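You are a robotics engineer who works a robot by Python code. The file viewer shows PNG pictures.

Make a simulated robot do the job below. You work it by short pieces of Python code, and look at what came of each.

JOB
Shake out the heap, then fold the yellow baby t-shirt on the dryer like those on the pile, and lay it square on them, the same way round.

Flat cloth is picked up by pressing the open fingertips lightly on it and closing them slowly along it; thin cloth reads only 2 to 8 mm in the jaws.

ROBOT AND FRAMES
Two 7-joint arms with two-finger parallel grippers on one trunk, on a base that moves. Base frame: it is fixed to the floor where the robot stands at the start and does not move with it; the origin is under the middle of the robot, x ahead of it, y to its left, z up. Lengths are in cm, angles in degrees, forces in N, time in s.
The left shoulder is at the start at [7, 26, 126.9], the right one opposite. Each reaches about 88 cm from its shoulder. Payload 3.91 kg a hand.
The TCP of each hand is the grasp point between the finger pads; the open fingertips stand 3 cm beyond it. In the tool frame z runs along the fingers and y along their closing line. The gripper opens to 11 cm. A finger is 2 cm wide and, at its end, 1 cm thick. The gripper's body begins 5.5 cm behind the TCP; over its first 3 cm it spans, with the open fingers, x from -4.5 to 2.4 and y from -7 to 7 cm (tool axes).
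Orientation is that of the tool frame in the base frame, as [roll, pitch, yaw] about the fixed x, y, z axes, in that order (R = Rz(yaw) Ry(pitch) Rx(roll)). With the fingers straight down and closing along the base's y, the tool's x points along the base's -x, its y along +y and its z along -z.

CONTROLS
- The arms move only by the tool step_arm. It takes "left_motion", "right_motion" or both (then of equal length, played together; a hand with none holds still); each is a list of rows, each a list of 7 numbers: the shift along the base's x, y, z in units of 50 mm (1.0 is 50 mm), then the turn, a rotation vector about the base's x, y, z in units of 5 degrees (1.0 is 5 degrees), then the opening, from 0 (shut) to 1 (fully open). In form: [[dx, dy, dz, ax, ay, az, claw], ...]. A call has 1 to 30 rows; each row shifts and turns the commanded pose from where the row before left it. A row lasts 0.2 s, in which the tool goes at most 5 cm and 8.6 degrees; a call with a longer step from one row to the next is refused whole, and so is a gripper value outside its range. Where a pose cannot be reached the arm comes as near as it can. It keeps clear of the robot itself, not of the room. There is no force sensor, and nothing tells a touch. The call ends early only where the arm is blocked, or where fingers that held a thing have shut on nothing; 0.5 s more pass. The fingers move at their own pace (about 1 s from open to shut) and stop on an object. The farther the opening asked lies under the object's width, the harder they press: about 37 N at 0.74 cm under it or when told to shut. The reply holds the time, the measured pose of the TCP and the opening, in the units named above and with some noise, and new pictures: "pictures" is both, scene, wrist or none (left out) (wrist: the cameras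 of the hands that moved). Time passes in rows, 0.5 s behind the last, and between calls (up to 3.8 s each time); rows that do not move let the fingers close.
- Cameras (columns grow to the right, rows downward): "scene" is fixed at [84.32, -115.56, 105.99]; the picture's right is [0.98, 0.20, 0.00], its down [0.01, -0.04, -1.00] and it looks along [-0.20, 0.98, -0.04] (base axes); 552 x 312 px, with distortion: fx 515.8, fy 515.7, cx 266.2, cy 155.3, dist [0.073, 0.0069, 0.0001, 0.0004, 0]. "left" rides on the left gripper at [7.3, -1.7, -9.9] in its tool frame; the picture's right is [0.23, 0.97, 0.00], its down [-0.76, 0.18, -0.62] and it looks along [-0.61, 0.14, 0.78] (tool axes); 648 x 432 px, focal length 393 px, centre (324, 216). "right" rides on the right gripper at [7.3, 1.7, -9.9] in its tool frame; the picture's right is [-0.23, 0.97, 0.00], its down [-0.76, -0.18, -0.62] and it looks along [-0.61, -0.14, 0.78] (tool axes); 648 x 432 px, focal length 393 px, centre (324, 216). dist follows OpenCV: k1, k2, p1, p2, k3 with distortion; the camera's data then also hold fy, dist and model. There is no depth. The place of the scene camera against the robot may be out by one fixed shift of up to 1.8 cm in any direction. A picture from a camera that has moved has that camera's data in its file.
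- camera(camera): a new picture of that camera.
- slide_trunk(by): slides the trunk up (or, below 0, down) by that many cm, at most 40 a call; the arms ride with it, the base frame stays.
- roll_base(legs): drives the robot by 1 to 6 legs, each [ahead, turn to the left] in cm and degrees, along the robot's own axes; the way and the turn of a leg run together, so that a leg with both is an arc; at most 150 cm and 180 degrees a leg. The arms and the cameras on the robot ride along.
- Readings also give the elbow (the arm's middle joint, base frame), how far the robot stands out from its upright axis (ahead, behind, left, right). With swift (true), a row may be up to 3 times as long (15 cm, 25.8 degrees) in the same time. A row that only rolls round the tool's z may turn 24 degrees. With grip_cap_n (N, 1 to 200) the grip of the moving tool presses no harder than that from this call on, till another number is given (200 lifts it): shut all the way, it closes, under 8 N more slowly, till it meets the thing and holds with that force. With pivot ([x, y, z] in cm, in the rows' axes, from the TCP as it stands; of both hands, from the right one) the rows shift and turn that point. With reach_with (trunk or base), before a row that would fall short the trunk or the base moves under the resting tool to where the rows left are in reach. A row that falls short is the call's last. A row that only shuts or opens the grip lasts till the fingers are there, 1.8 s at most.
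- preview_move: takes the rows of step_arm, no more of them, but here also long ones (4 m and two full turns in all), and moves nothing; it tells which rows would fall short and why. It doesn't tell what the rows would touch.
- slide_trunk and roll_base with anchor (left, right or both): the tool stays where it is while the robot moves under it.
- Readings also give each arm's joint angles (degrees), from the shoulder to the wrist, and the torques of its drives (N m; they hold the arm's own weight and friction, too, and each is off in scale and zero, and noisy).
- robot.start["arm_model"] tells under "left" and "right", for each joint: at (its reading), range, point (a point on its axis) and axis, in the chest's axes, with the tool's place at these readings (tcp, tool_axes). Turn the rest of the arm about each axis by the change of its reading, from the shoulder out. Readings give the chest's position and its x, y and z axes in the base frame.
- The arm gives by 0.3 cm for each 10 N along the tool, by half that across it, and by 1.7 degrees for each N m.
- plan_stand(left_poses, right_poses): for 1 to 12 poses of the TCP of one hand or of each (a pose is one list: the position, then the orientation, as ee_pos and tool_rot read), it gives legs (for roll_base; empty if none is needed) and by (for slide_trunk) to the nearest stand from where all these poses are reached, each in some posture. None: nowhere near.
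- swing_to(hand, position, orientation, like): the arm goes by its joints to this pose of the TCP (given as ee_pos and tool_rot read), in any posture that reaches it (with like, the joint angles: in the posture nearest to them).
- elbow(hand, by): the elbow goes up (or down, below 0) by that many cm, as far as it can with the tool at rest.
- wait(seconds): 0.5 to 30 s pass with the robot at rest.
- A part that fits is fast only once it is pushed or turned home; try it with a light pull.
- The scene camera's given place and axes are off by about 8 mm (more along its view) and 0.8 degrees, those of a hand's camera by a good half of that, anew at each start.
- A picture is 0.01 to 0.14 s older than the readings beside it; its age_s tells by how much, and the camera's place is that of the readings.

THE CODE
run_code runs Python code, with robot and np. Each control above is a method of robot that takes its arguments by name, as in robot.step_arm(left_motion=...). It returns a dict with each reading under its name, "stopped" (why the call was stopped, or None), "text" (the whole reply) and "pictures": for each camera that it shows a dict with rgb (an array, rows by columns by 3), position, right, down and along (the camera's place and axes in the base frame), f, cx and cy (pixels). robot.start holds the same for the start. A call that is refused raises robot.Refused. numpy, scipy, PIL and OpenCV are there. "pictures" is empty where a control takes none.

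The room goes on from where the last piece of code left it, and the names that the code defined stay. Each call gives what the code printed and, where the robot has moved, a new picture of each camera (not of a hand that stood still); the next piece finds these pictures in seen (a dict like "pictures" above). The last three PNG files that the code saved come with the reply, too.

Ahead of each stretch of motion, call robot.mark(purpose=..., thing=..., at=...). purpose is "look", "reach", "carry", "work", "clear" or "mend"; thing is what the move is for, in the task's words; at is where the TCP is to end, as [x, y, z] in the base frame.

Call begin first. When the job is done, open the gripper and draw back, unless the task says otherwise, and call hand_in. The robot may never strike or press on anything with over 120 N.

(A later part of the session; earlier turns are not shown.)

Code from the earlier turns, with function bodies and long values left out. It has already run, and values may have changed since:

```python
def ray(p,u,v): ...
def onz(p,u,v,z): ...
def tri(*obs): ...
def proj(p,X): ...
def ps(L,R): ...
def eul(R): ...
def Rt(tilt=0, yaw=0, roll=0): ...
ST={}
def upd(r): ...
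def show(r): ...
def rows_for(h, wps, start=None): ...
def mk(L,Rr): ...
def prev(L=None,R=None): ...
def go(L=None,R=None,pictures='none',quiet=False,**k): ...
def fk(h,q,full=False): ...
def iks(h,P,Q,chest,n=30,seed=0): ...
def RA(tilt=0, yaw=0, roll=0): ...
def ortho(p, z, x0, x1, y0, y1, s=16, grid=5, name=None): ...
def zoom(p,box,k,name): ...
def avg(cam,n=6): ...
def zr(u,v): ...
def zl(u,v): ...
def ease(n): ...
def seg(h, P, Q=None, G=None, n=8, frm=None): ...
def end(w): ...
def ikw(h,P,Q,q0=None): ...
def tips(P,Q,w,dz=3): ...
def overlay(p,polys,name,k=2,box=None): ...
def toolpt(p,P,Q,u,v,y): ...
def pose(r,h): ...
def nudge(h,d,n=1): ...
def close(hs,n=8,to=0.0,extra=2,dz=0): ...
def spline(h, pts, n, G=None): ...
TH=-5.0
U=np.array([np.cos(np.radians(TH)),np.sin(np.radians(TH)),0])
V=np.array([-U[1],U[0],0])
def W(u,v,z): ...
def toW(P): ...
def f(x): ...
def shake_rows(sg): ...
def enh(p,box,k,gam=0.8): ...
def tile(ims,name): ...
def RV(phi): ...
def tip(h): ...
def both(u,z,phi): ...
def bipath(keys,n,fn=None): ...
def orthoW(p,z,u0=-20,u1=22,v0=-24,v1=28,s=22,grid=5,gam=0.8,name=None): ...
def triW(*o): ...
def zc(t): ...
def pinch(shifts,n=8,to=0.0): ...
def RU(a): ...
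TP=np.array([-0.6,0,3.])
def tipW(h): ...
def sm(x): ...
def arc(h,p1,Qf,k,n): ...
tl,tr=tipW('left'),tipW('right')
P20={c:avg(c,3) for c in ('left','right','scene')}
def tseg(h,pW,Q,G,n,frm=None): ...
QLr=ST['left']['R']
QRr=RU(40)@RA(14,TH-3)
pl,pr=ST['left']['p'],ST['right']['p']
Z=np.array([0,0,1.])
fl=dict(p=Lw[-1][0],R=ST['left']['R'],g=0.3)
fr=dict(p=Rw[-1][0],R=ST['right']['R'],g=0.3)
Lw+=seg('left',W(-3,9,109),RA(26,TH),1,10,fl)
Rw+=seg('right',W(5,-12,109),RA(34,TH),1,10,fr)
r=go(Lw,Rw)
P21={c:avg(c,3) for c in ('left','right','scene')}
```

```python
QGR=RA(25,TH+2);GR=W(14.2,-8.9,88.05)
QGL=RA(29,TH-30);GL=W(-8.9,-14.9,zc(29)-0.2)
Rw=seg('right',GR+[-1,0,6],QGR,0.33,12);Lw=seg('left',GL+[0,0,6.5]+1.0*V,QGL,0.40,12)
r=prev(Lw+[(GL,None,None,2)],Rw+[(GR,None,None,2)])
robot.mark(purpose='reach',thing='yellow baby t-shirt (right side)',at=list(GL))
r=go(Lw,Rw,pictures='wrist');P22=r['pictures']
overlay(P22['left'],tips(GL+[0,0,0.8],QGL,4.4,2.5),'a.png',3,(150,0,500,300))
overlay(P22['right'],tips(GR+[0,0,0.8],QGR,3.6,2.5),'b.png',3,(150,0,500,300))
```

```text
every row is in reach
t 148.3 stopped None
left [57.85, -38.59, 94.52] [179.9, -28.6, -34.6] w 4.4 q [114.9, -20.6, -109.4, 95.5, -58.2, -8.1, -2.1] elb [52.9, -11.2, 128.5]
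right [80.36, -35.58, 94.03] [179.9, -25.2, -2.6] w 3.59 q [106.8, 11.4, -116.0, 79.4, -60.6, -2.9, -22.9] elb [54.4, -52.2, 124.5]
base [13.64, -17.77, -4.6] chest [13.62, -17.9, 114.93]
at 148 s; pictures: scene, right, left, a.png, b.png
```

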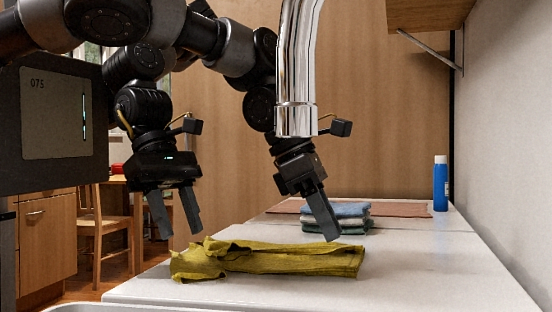

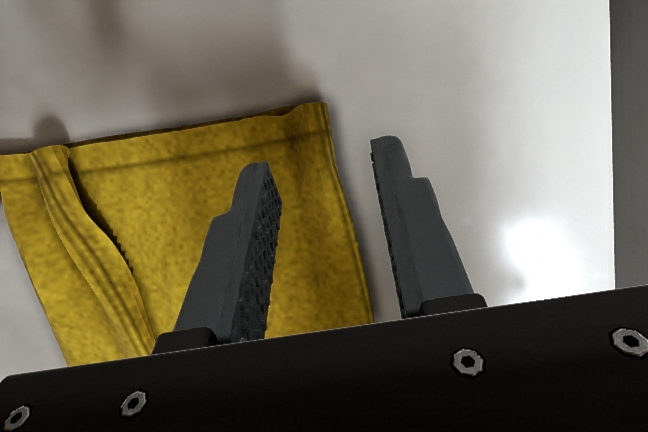

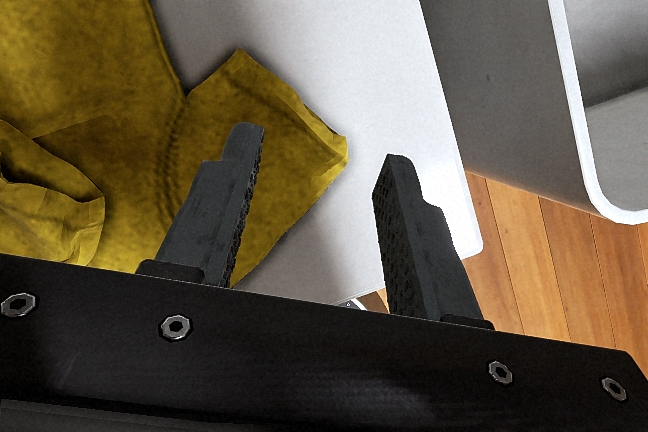

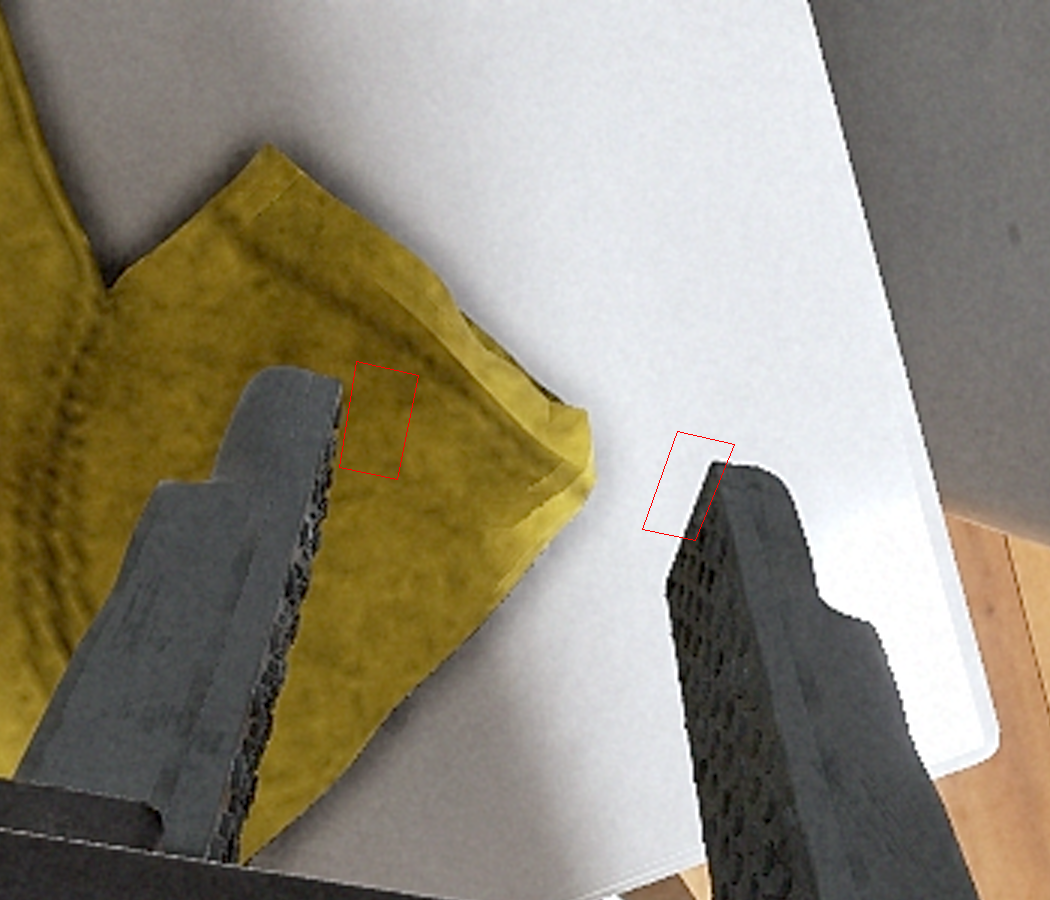

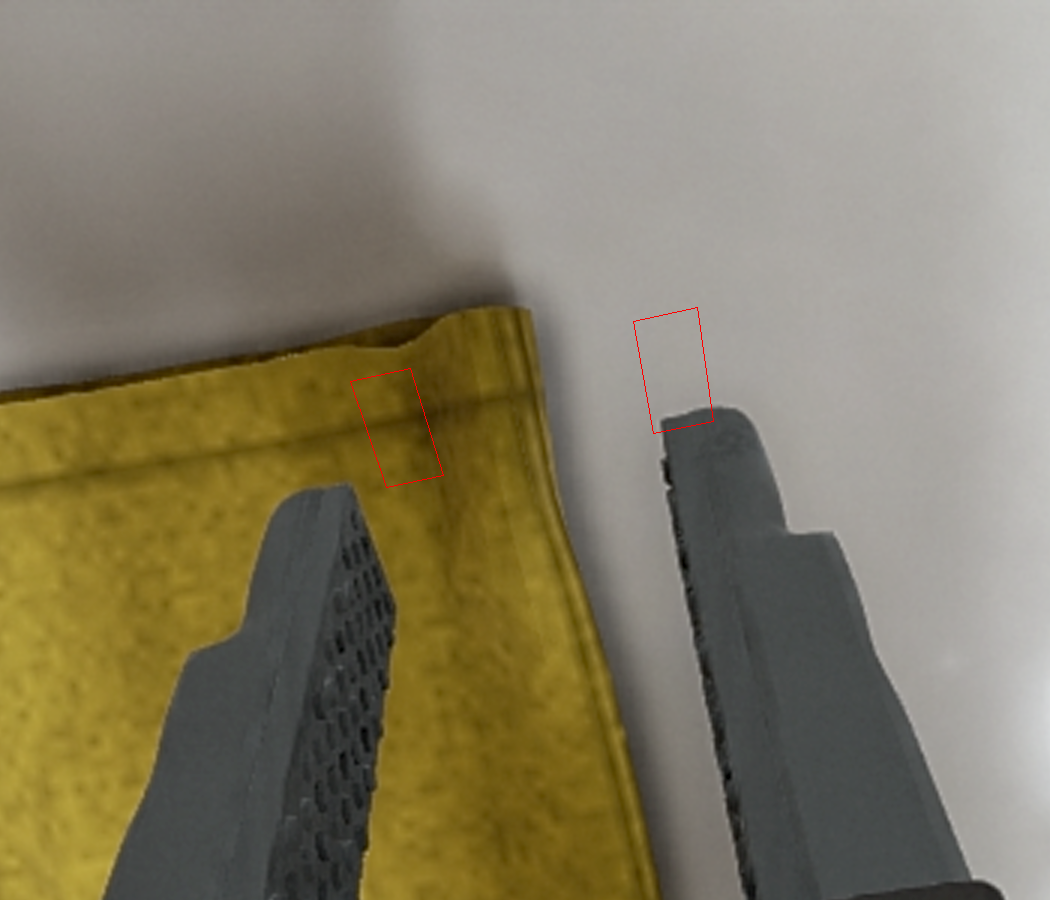

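```python
eyL=QGL[:,1]*np.sign(QGL[:,1]@V);eyR=QGR[:,1]*np.sign(QGR[:,1]@V)
GL2=GL-0.6*eyL-0.2*U;GR2=W(14.2,-8.75,88.05)
Lw=seg('left',GL2,QGL,None,6);Rw=seg('right',GR2,QGR,None,6)
r=prev(Lw,Rw)
robot.mark(purpose='reach',thing='yellow baby t-shirt (right side)',at=list(GL2))
r=go(Lw,Rw,quiet=True);print(toW(r['left_ee_pos']),toW(GL2),toW(r['right_ee_pos']))
robot.mark(purpose='work',thing='yellow baby t-shirt (fold the right side in)',at=list(GL2+1.7*eyL))
r=pinch({'left':1.7*eyL,'right':1.35*eyR})
print(tipW('left'),tipW('right'))
```

```text
every row is in reach
[ -9.32753449 -15.35136477  88.24      ] [ -9.4        -15.41961524  88.03866874] [14.19715626 -8.75595536 88.27      ]
left [ -8.63 -14.07  88.26] 0.27
right [14.16 -7.46 88.27] 0.32
None
[ -7.80769551 -14.54636655  85.3518203 ] [14.89319967 -7.4370238  85.29877809]
at 152 s; pictures: scene, right, left
```

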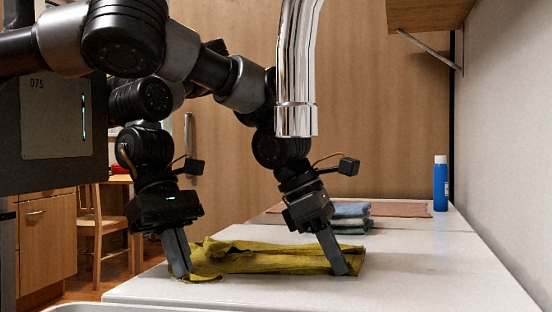

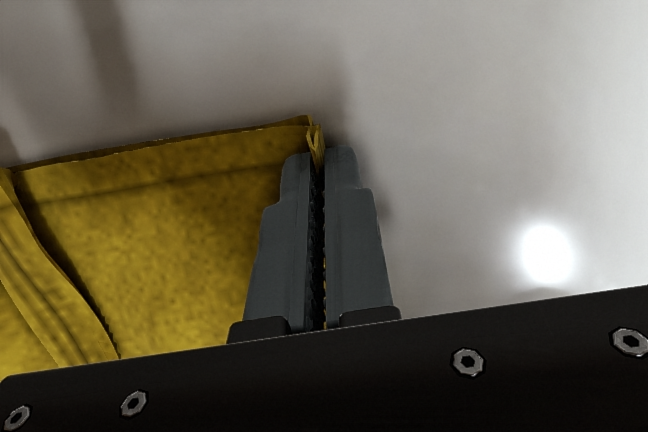

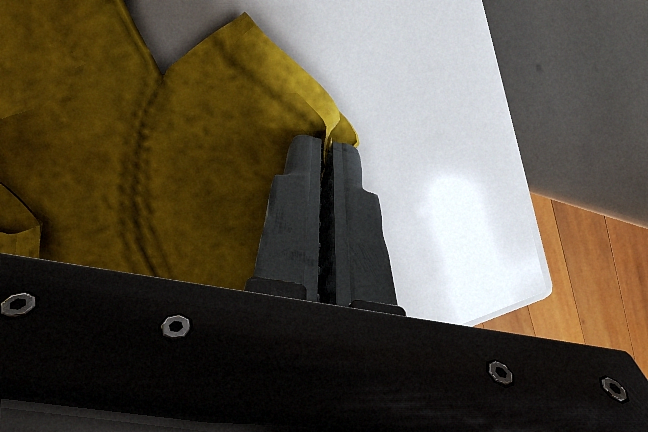

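```python
tl,tr=tipW('left'),tipW('right')
Rw=arc('right',(tr[0],-3.6,86.6),lambda t:RU(-14*sm((t-0.2)/0.8))@RA(25+2*t,TH+2-2*t),1.0,18)
Lw=arc('left',(-8.1,2.2,88.2),lambda t:RU(-36*sm((t-0.3)/0.7))@RA(29-13*t,TH-30+45*t),0.78,18)
r=prev(Lw,Rw)
if 'every row' in r['text']:
    robot.mark(purpose='work',thing='yellow baby t-shirt (fold the right side in)',at=list(Lw[-1][0]))
    r=go(Lw,Rw);print(tipW('left'),tipW('right'))
    P23={c:avg(c,2) for c in ('left','right','scene')}
    tile([enh(P23['scene'],(150,195,380,295),6)],'c.png')
    orthoW(P23['left'],86.3,-20,20,-12,14,s=24,name='a.png');orthoW(P23['right'],86.0,-20,20,-12,14,s=24,name='b.png')
```

```text
every row is in reach
t 156.4 stopped None
left [60.16, -20.77, 90.47] [145.4, -4.2, 16.3] w 0.24 q [91.0, 22.5, -96.5, 121.6, -54.4, -21.7, 22.1] elb [59.7, 16.1, 115.2]
right [81.81, -29.47, 89.23] [164.1, -25.7, 2.3] w 0.32 q [101.2, -9.1, -124.1, 59.6, -67.4, -2.5, -22.4] elb [55.6, -38.9, 120.39]
base [13.64, -17.77, -4.6] chest [13.64, -17.87, 114.93]
[-7.99261569  2.28986519 87.96327963] [14.91268653 -3.47620133 86.36999557]
at 156 s; pictures: scene, right, left, c.png, a.png, b.png
```

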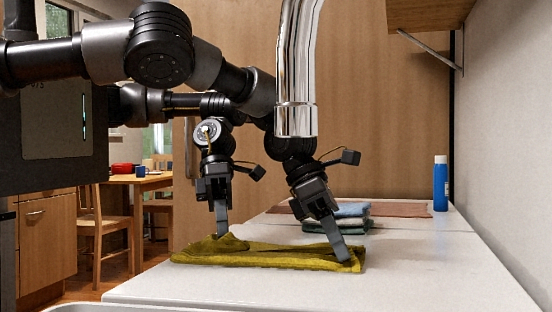

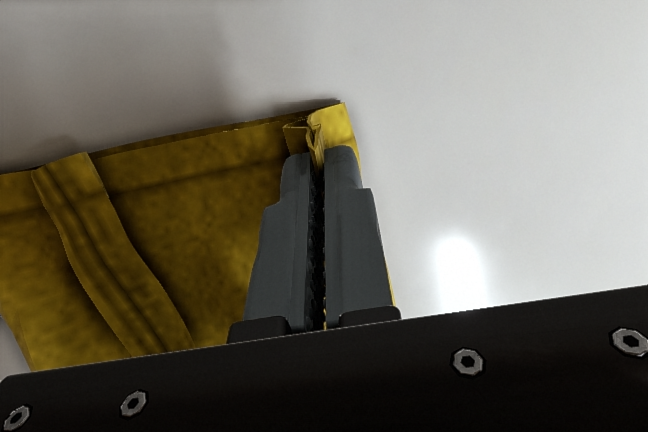

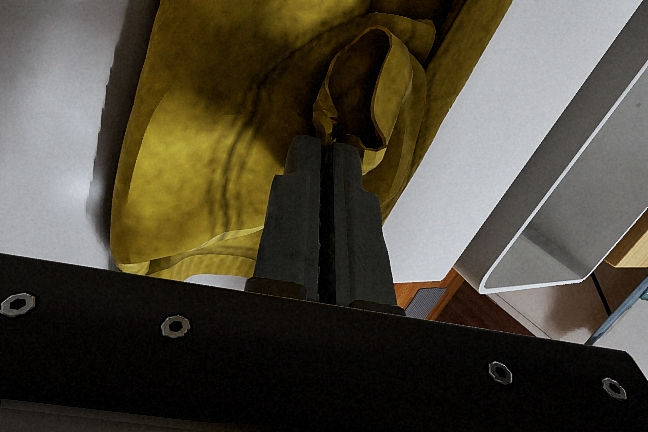

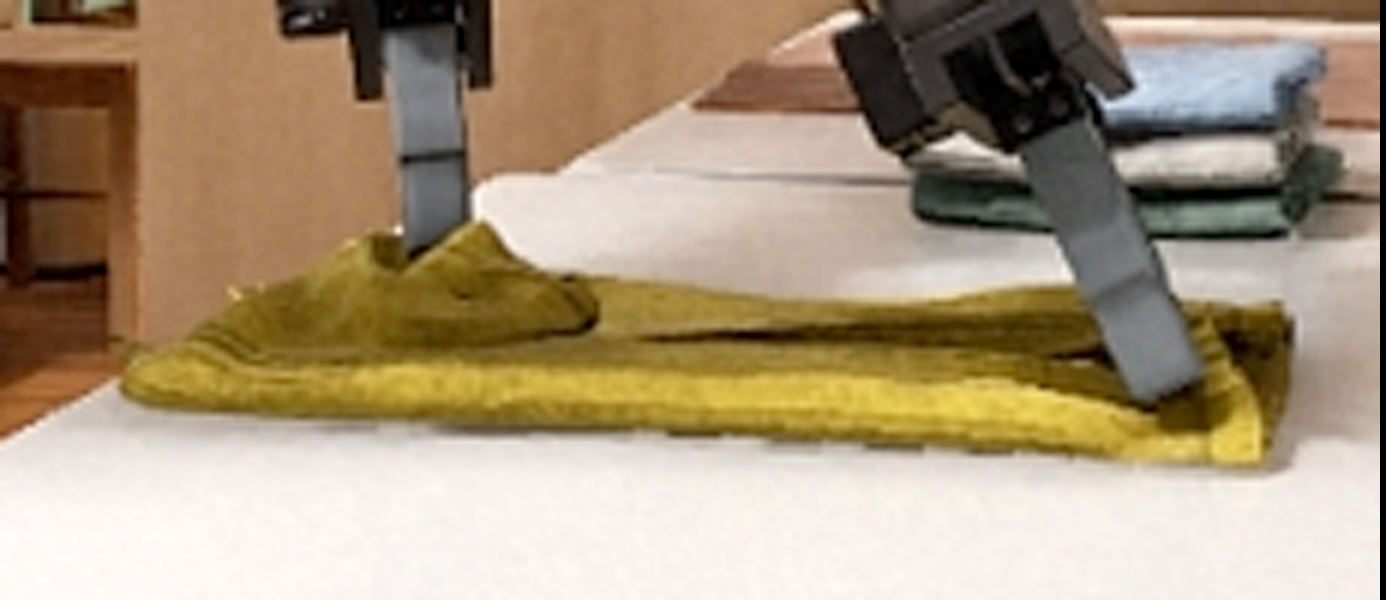

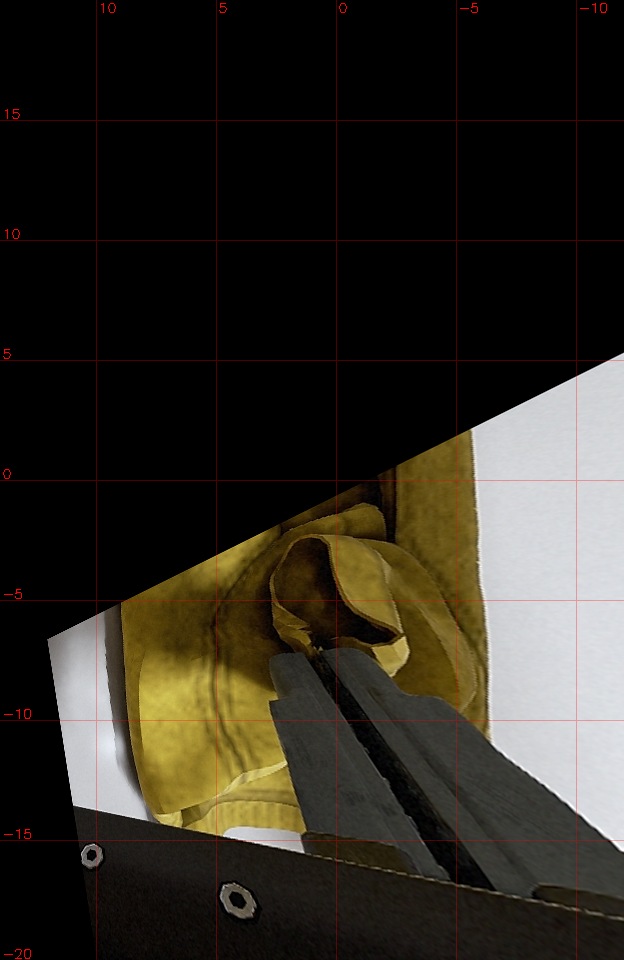

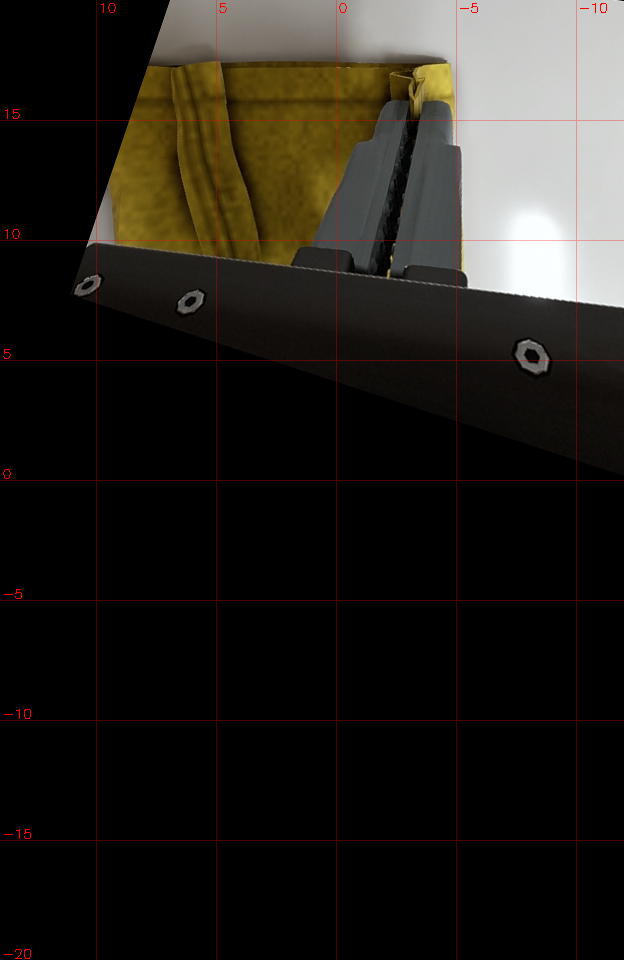

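```python
QLr=RU(-42)@RA(13,TH+6)
Lw=tseg('left',(-8.0,3.5,88.2),QLr,None,4);Rw=tseg('right',(14.9,-3.1,86.5),ST['right']['R'],None,4)
robot.mark(purpose='work',thing='yellow baby t-shirt (fold the right side in)',at=list(Lw[-1][0]))
r=go(Lw,Rw,quiet=True)
pl,pr=ST['left']['p'],ST['right']['p']
Rw=[(pr+0.5*V+0.1*Z,None,0.13,2),(pr+1.1*V+0.3*Z,None,0.25,2),(pr+2.0*V+1.4*Z,None,0.28,2),(pr+2.0*V+5*Z,None,0.3,2)]
Lw=[(pl+0.3*V+0.3*Z,None,0.12,2),(pl+1.0*V+0.7*Z,None,0.22,2),(pl+3.5*V+1.6*Z,None,0.24,2),(pl+6*V+5*Z,None,0.3,2)]
fl=dict(p=Lw[-1][0],R=ST['left']['R'],g=0.3);fr=dict(p=Rw[-1][0],R=ST['right']['R'],g=0.3)
Lw+=seg('left',W(-2,12,108),RA(24,TH),1,10,fl);Rw+=seg('right',W(9,-7,108),RA(28,TH),1,10,fr)
r=prev(Lw,Rw)
robot.mark(purpose='clear',thing='yellow baby t-shirt',at=list(Rw[-1][0]))
r=go(Lw,Rw)
P24={c:avg(c,3) for c in ('left','right','scene')}
tile([orthoW(P24['left'],86.3,-20,20,-10,15,s=26),orthoW(P24['right'],86.3,-20,20,-10,15,s=26)],'a.png')
tile([enh(P24['scene'],(150,205,380,295),6)],'c.png')
```

```text
every row is in reach
t 162.2 stopped None
left [67.1, -13.37, 107.99] [-179.7, -24.0, -4.8] w 10.99 q [129.8, 12.0, -109.4, 110.6, -69.9, 9.0, 7.4] elb [52.6, 10.0, 138.1]
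right [76.37, -33.22, 107.99] [-179.9, -28.1, -5.1] w 10.99 q [121.8, 11.2, -110.1, 87.9, -70.8, 4.3, -12.9] elb [50.6, -51.6, 133.8]
base [13.64, -17.77, -4.6] chest [13.69, -17.85, 114.83]
at 162 s; pictures: scene, right, left, a.png, c.png
```

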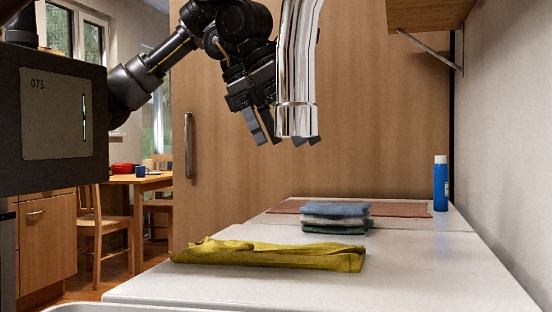

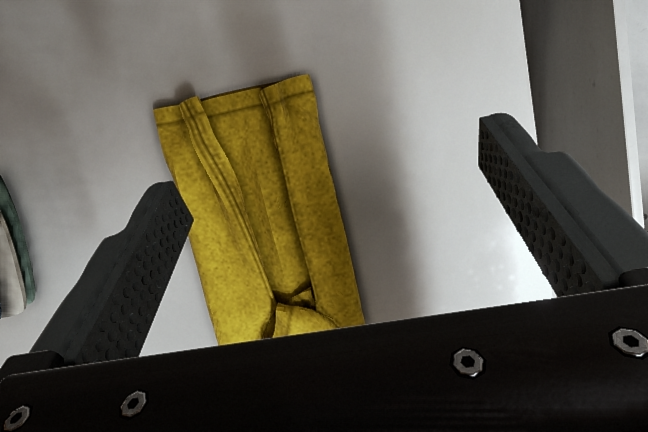

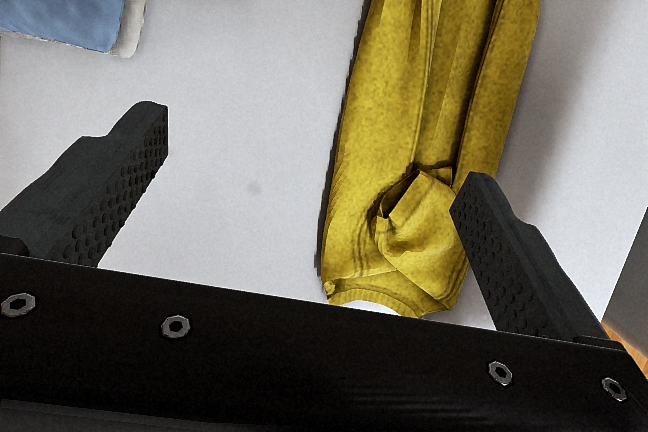

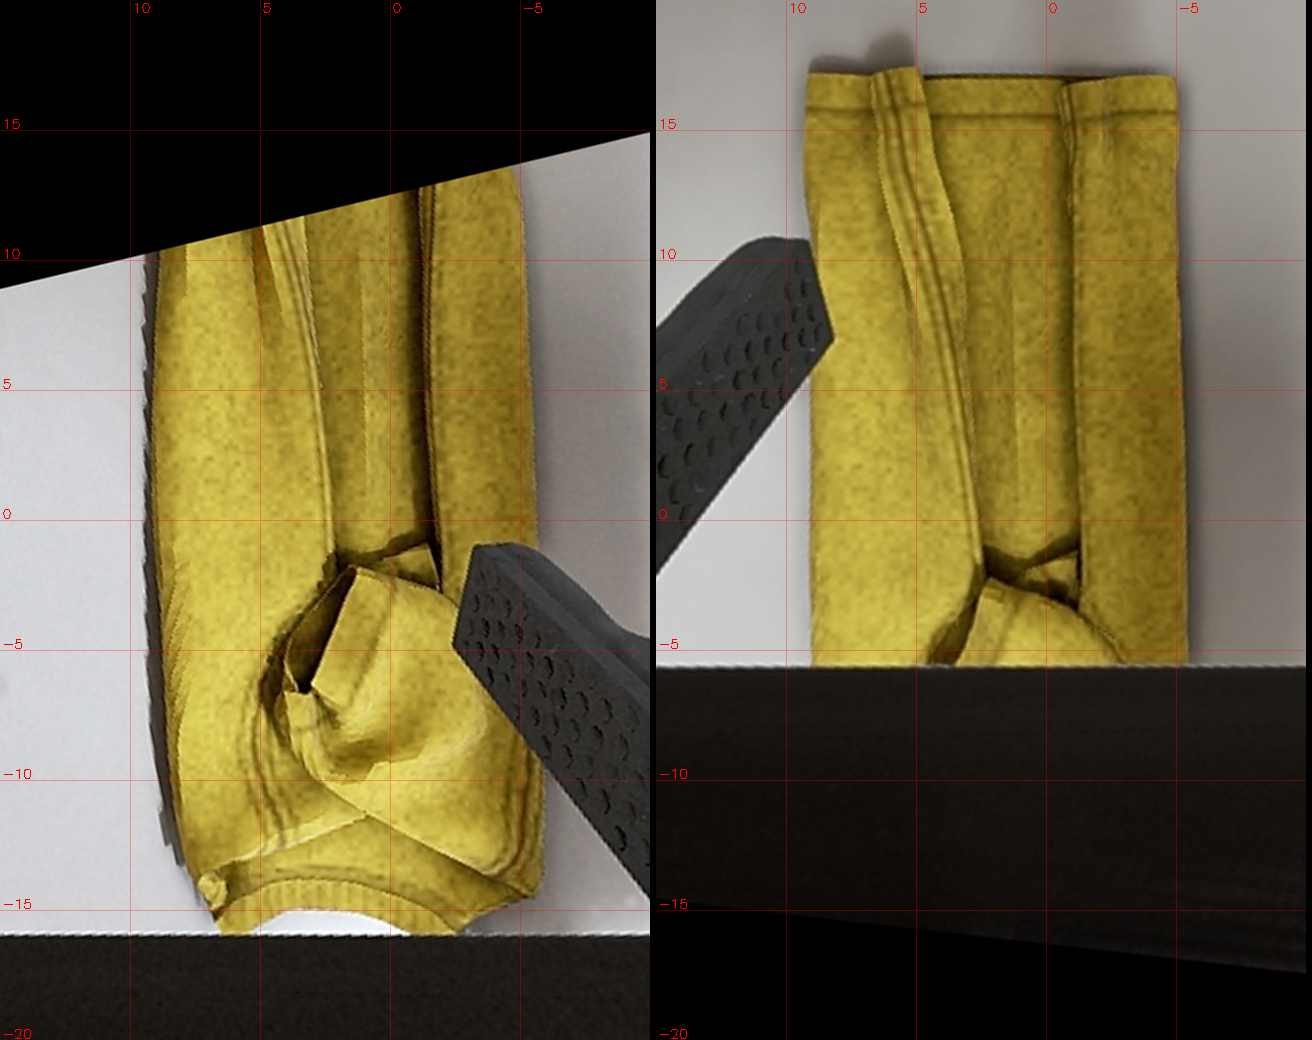

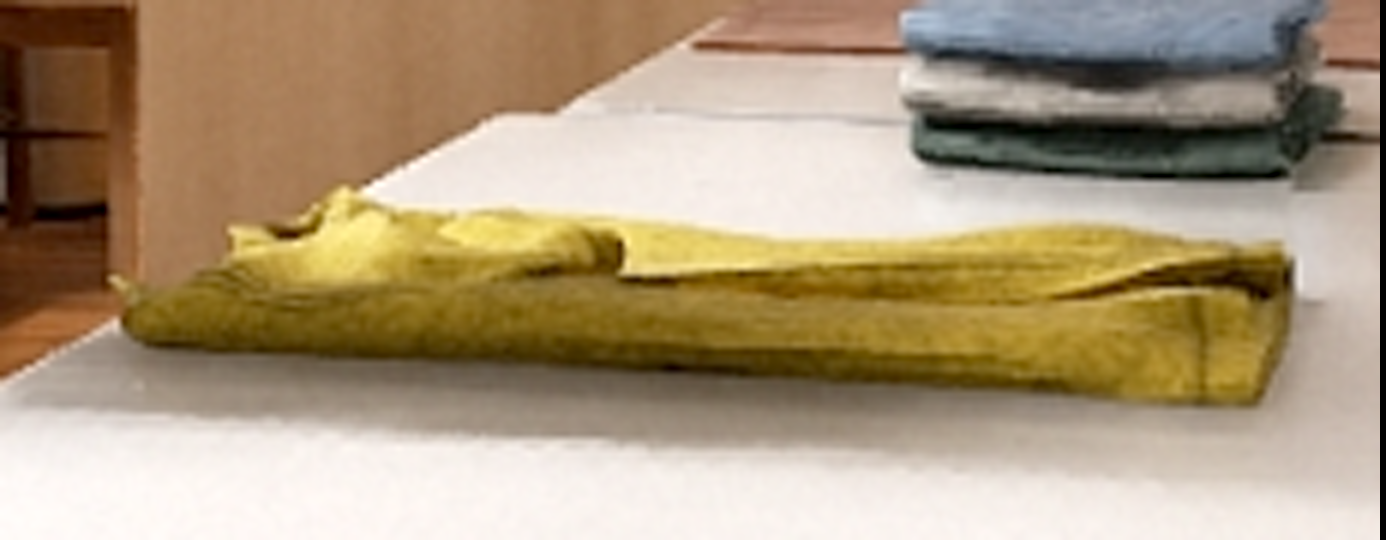

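```python
Q=RA(15,TH);G=W(-6.3,1.55,88.35)
Lw=spline('left',[(G+4*Z+0.5*V,Q,0.93),(G,Q,0.93)],11)
Rw=seg('right',W(7,-14,106),RA(30,TH+45),0.7,11)
prev(Lw,Rw)
robot.mark(purpose='reach',thing='yellow baby t-shirt',at=list(G))
r=go(Lw,Rw);print(toW(ST['left']['p']),r['left_joint torques'])
tile([enh(robot.camera(camera='scene')['pictures']['scene'],(150,205,380,295),6)],'c.png')
```

```text
every row is in reach
t 165.1 stopped None
left [61.83, -23.49, 88.58] [179.5, -15.1, -5.0] w 10.29 q [107.9, -5.9, -115.0, 102.8, -64.1, -2.8, 17.1] elb [58.0, -2.1, 125.2]
right [73.73, -40.09, 106.01] [180.0, -29.8, 39.9] w 7.7 q [119.6, 33.1, -111.6, 98.2, -53.0, 12.2, -63.4] elb [46.4, -65.0, 130.4]
base [13.64, -17.77, -4.6] chest [13.59, -17.91, 114.96]
[-6.32170433  1.46460041 88.58      ] [9.57, 3.46, 3.6, -1.91, 0.11, 0.51, 0.18]
at 165 s; pictures: scene, right, left, c.png
```

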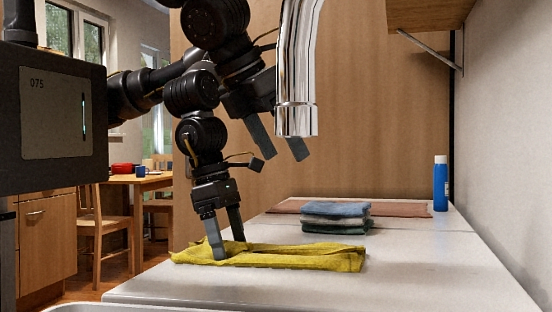

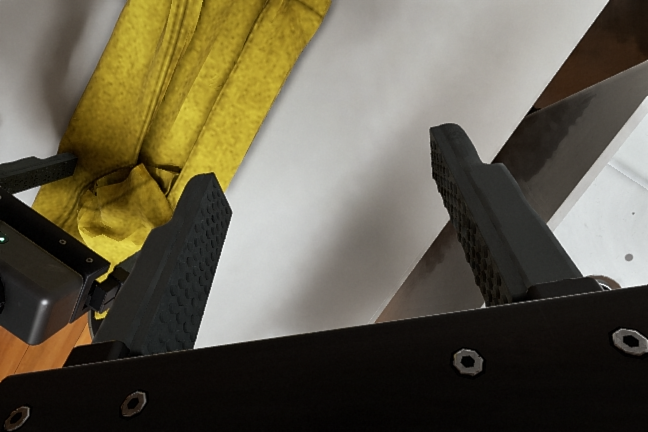

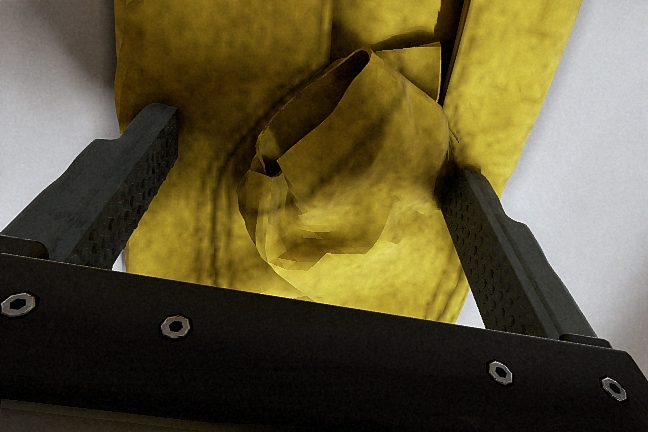

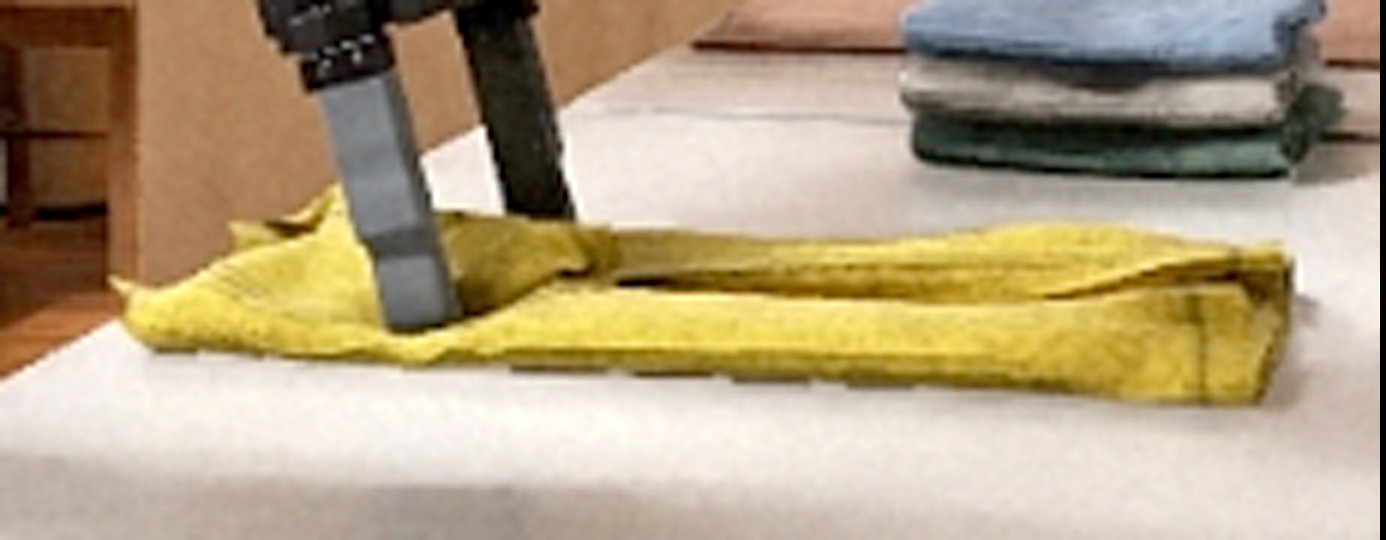

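```python
tgt=ST['left']['p']-5.0*U
robot.mark(purpose='work',thing='yellow baby t-shirt (slide to the edge)',at=list(tgt))
r=go(seg('left',tgt,None,None,8));print(toW(ST['left']['p']))
P25={c:avg(c,2) for c in ('right','scene')}
tile([enh(P25['scene'],(130,205,360,295),6)],'c.png')
orthoW(P25['right'],86.3,-24,20,-10,15,s=24,name='a.png')
```

```text
t 167.2 stopped None
left [56.9, -23.06, 88.58] [179.4, -15.3, -4.8] w 10.29 q [109.1, -7.8, -113.5, 112.4, -65.7, -5.6, 28.1] elb [57.4, -3.4, 125.9]
right [73.75, -40.08, 106.03] [-179.9, -29.8, 39.9] w 7.7 q [119.7, 33.0, -111.6, 98.2, -53.0, 12.2, -63.3] elb [46.4, -65.0, 130.4]
base [13.64, -17.77, -4.6] chest [13.61, -17.9, 114.93]
[-11.27042116   1.46328632  88.58      ]
at 167 s; pictures: scene, left, c.png, a.png
```

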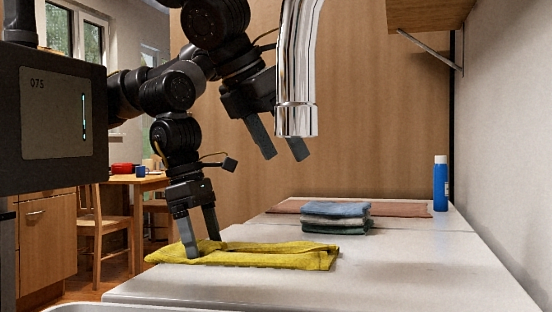

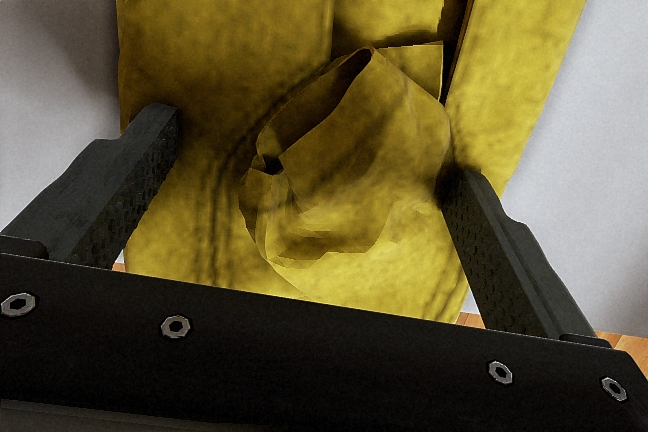

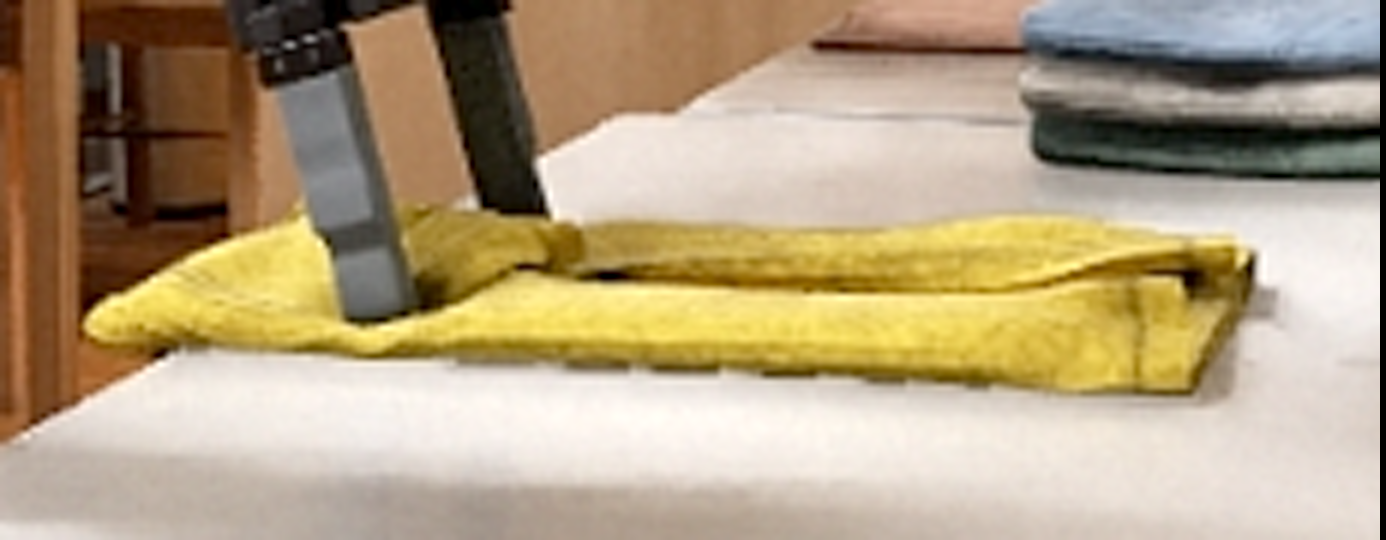

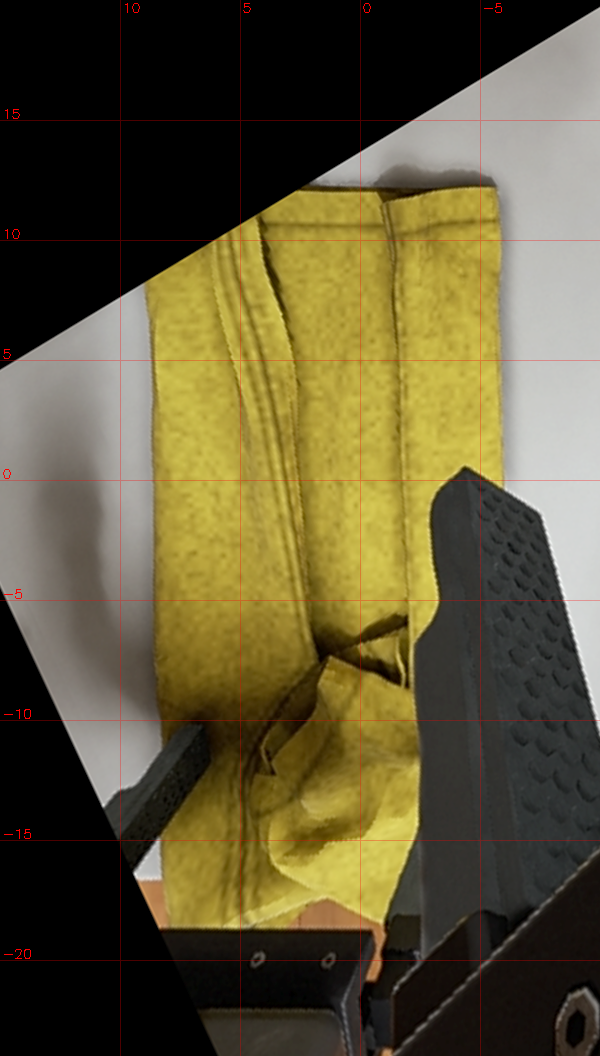

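```python
QL0=RA(30,TH-90);QR0=RA(30,TH+90)
QHL=RV(-6)@QL0;QHR=RV(-6)@QR0
def zlow(P,Q,w): return min((P+Q@np.array([a,s*w/2,3]))[2] for a in (-1,1) for s in (-1,1))
def place(u,v,Q,w,z=85.13):
    P=W(u,v,86)-Q@TP;P[2]+=z-zlow(P,Q,w);return P
GL=place(11.7,6.8,QHL,4.2,84.95);GR=place(11.7,-3.6,QHR,4.2,84.95);print(toW(GL),toW(GR))
print(ikw('left',GL,QHL),ikw('right',GR,QHR))
pl=ST['left']['p']
Lw=spline('left',[(pl+5*Z,None,0.9),(W(-3,10,97),RA(20,TH-40),0.65),(GL+6*Z+1.0*V,QHL,0.385)],18)
Rw=seg('right',GR+6*Z-1.0*V,QHR,0.385,18)
r=prev(Lw+[(GL,None,None,2)],Rw+[(GR,None,None,2)])
if 'every row' in r['text']:
    robot.mark(purpose='reach',thing='yellow baby t-shirt (hem)',at=list(GL))
    r=go(Lw,Rw,pictures='both');P26=r['pictures']
    overlay(P26['left'],tips(GL+[0,0,0.8],QHL,4.2,2.5),'a.png',2)
    overlay(P26['right'],tips(GR+[0,0,0.8],QHR,4.2,2.5),'b.png',2)
    tile([enh(P26['scene'],(130,205,360,295),6)],'c.png')
```

```text
[12.00293145  7.78038476 88.2506144 ] [12.00293145 -4.58038476 88.2506144 ]
(array([  95.,    4., -119.,   47.,  -47.,   46., -119.]), 0.0, array([ 60.,   4., 117.])) (array([  95.,    9., -118.,   50.,  -49.,   44., -121.]), 0.0, array([ 56., -50., 117.]))
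every row is in reach
t 171.4 stopped None
left [80.64, -17.78, 93.98] [173.9, -29.3, -92.2] w 4.4 q [104.0, 6.9, -126.7, 56.4, -36.8, 49.7, -107.6] elb [60.0, 6.5, 122.3]
right [79.5, -32.16, 94.24] [-173.2, -30.0, 81.5] w 4.29 q [103.9, 10.8, -125.0, 57.5, -40.0, 49.8, -111.2] elb [54.9, -52.0, 122.3]
base [13.64, -17.77, -4.6] chest [13.65, -17.91, 114.96]
at 171 s; pictures: scene, right, left, a.png, b.png, c.png
```

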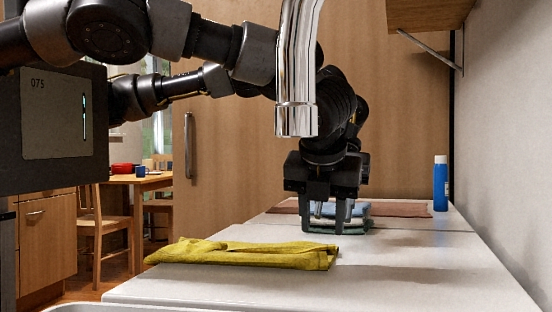

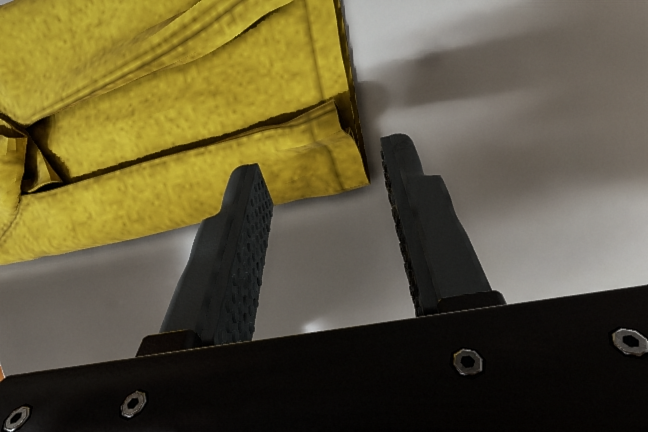

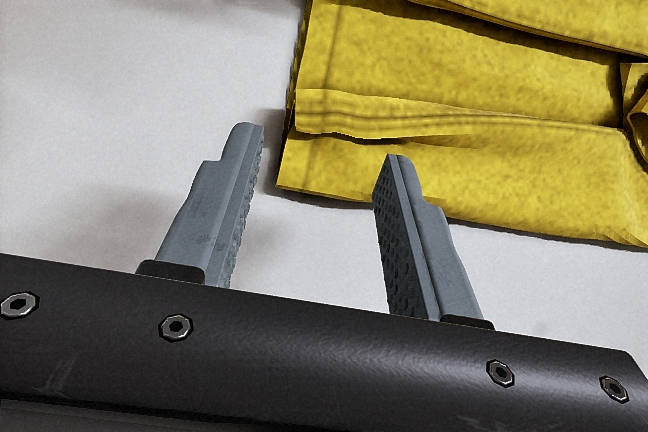

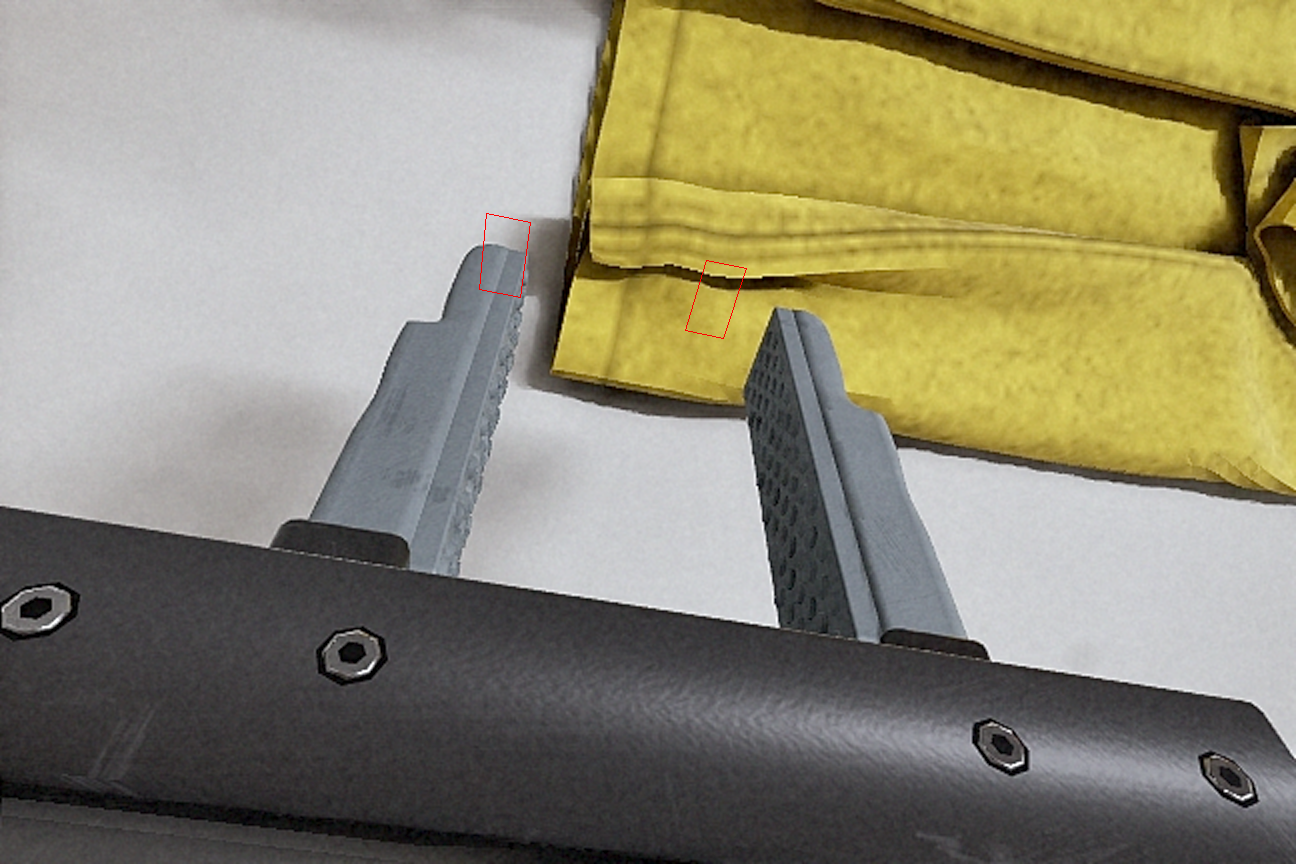

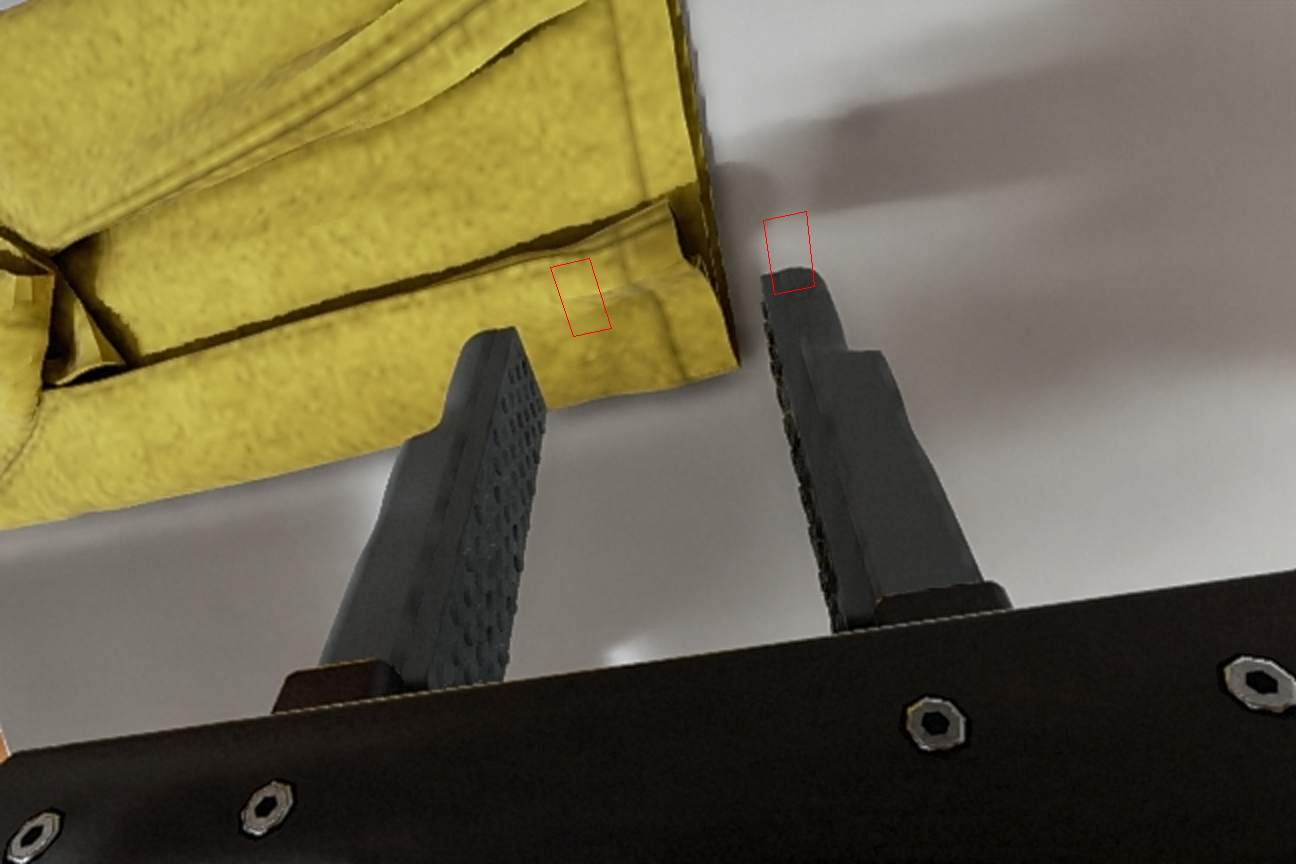

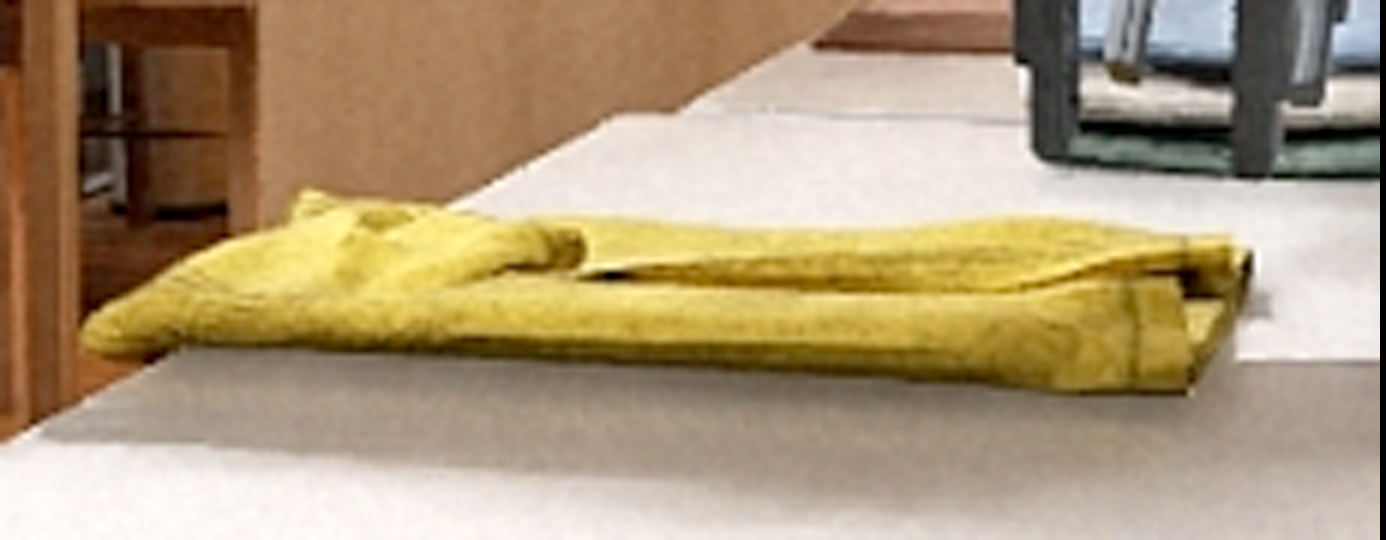

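```python
robot.mark(purpose='reach',thing='yellow baby t-shirt (hem)',at=list(GL))
r=go(seg('left',GL,QHL,None,6),seg('right',GR,QHR,None,6),quiet=True);print(toW(r['left_ee_pos']),toW(r['right_ee_pos']))
robot.mark(purpose='work',thing='yellow baby t-shirt (fold in half)',at=list(GL-1.6*U))
r=pinch({'left':-1.6*U-0.1*Z,'right':-1.6*U-0.1*Z},n=9)
print(tipW('left'),tipW('right'))
```

```text
[11.95204687  7.84152891 88.27      ] [12.00495443 -4.58113187 88.36      ]
left [10.41  7.91 88.3 ] 0.65
right [10.44 -4.54 88.38] 0.78
None
[10.0966636   6.90549475 85.42637991] [10.13924615 -3.55811006 85.49683213]
at 176 s; pictures: scene, right, left
```

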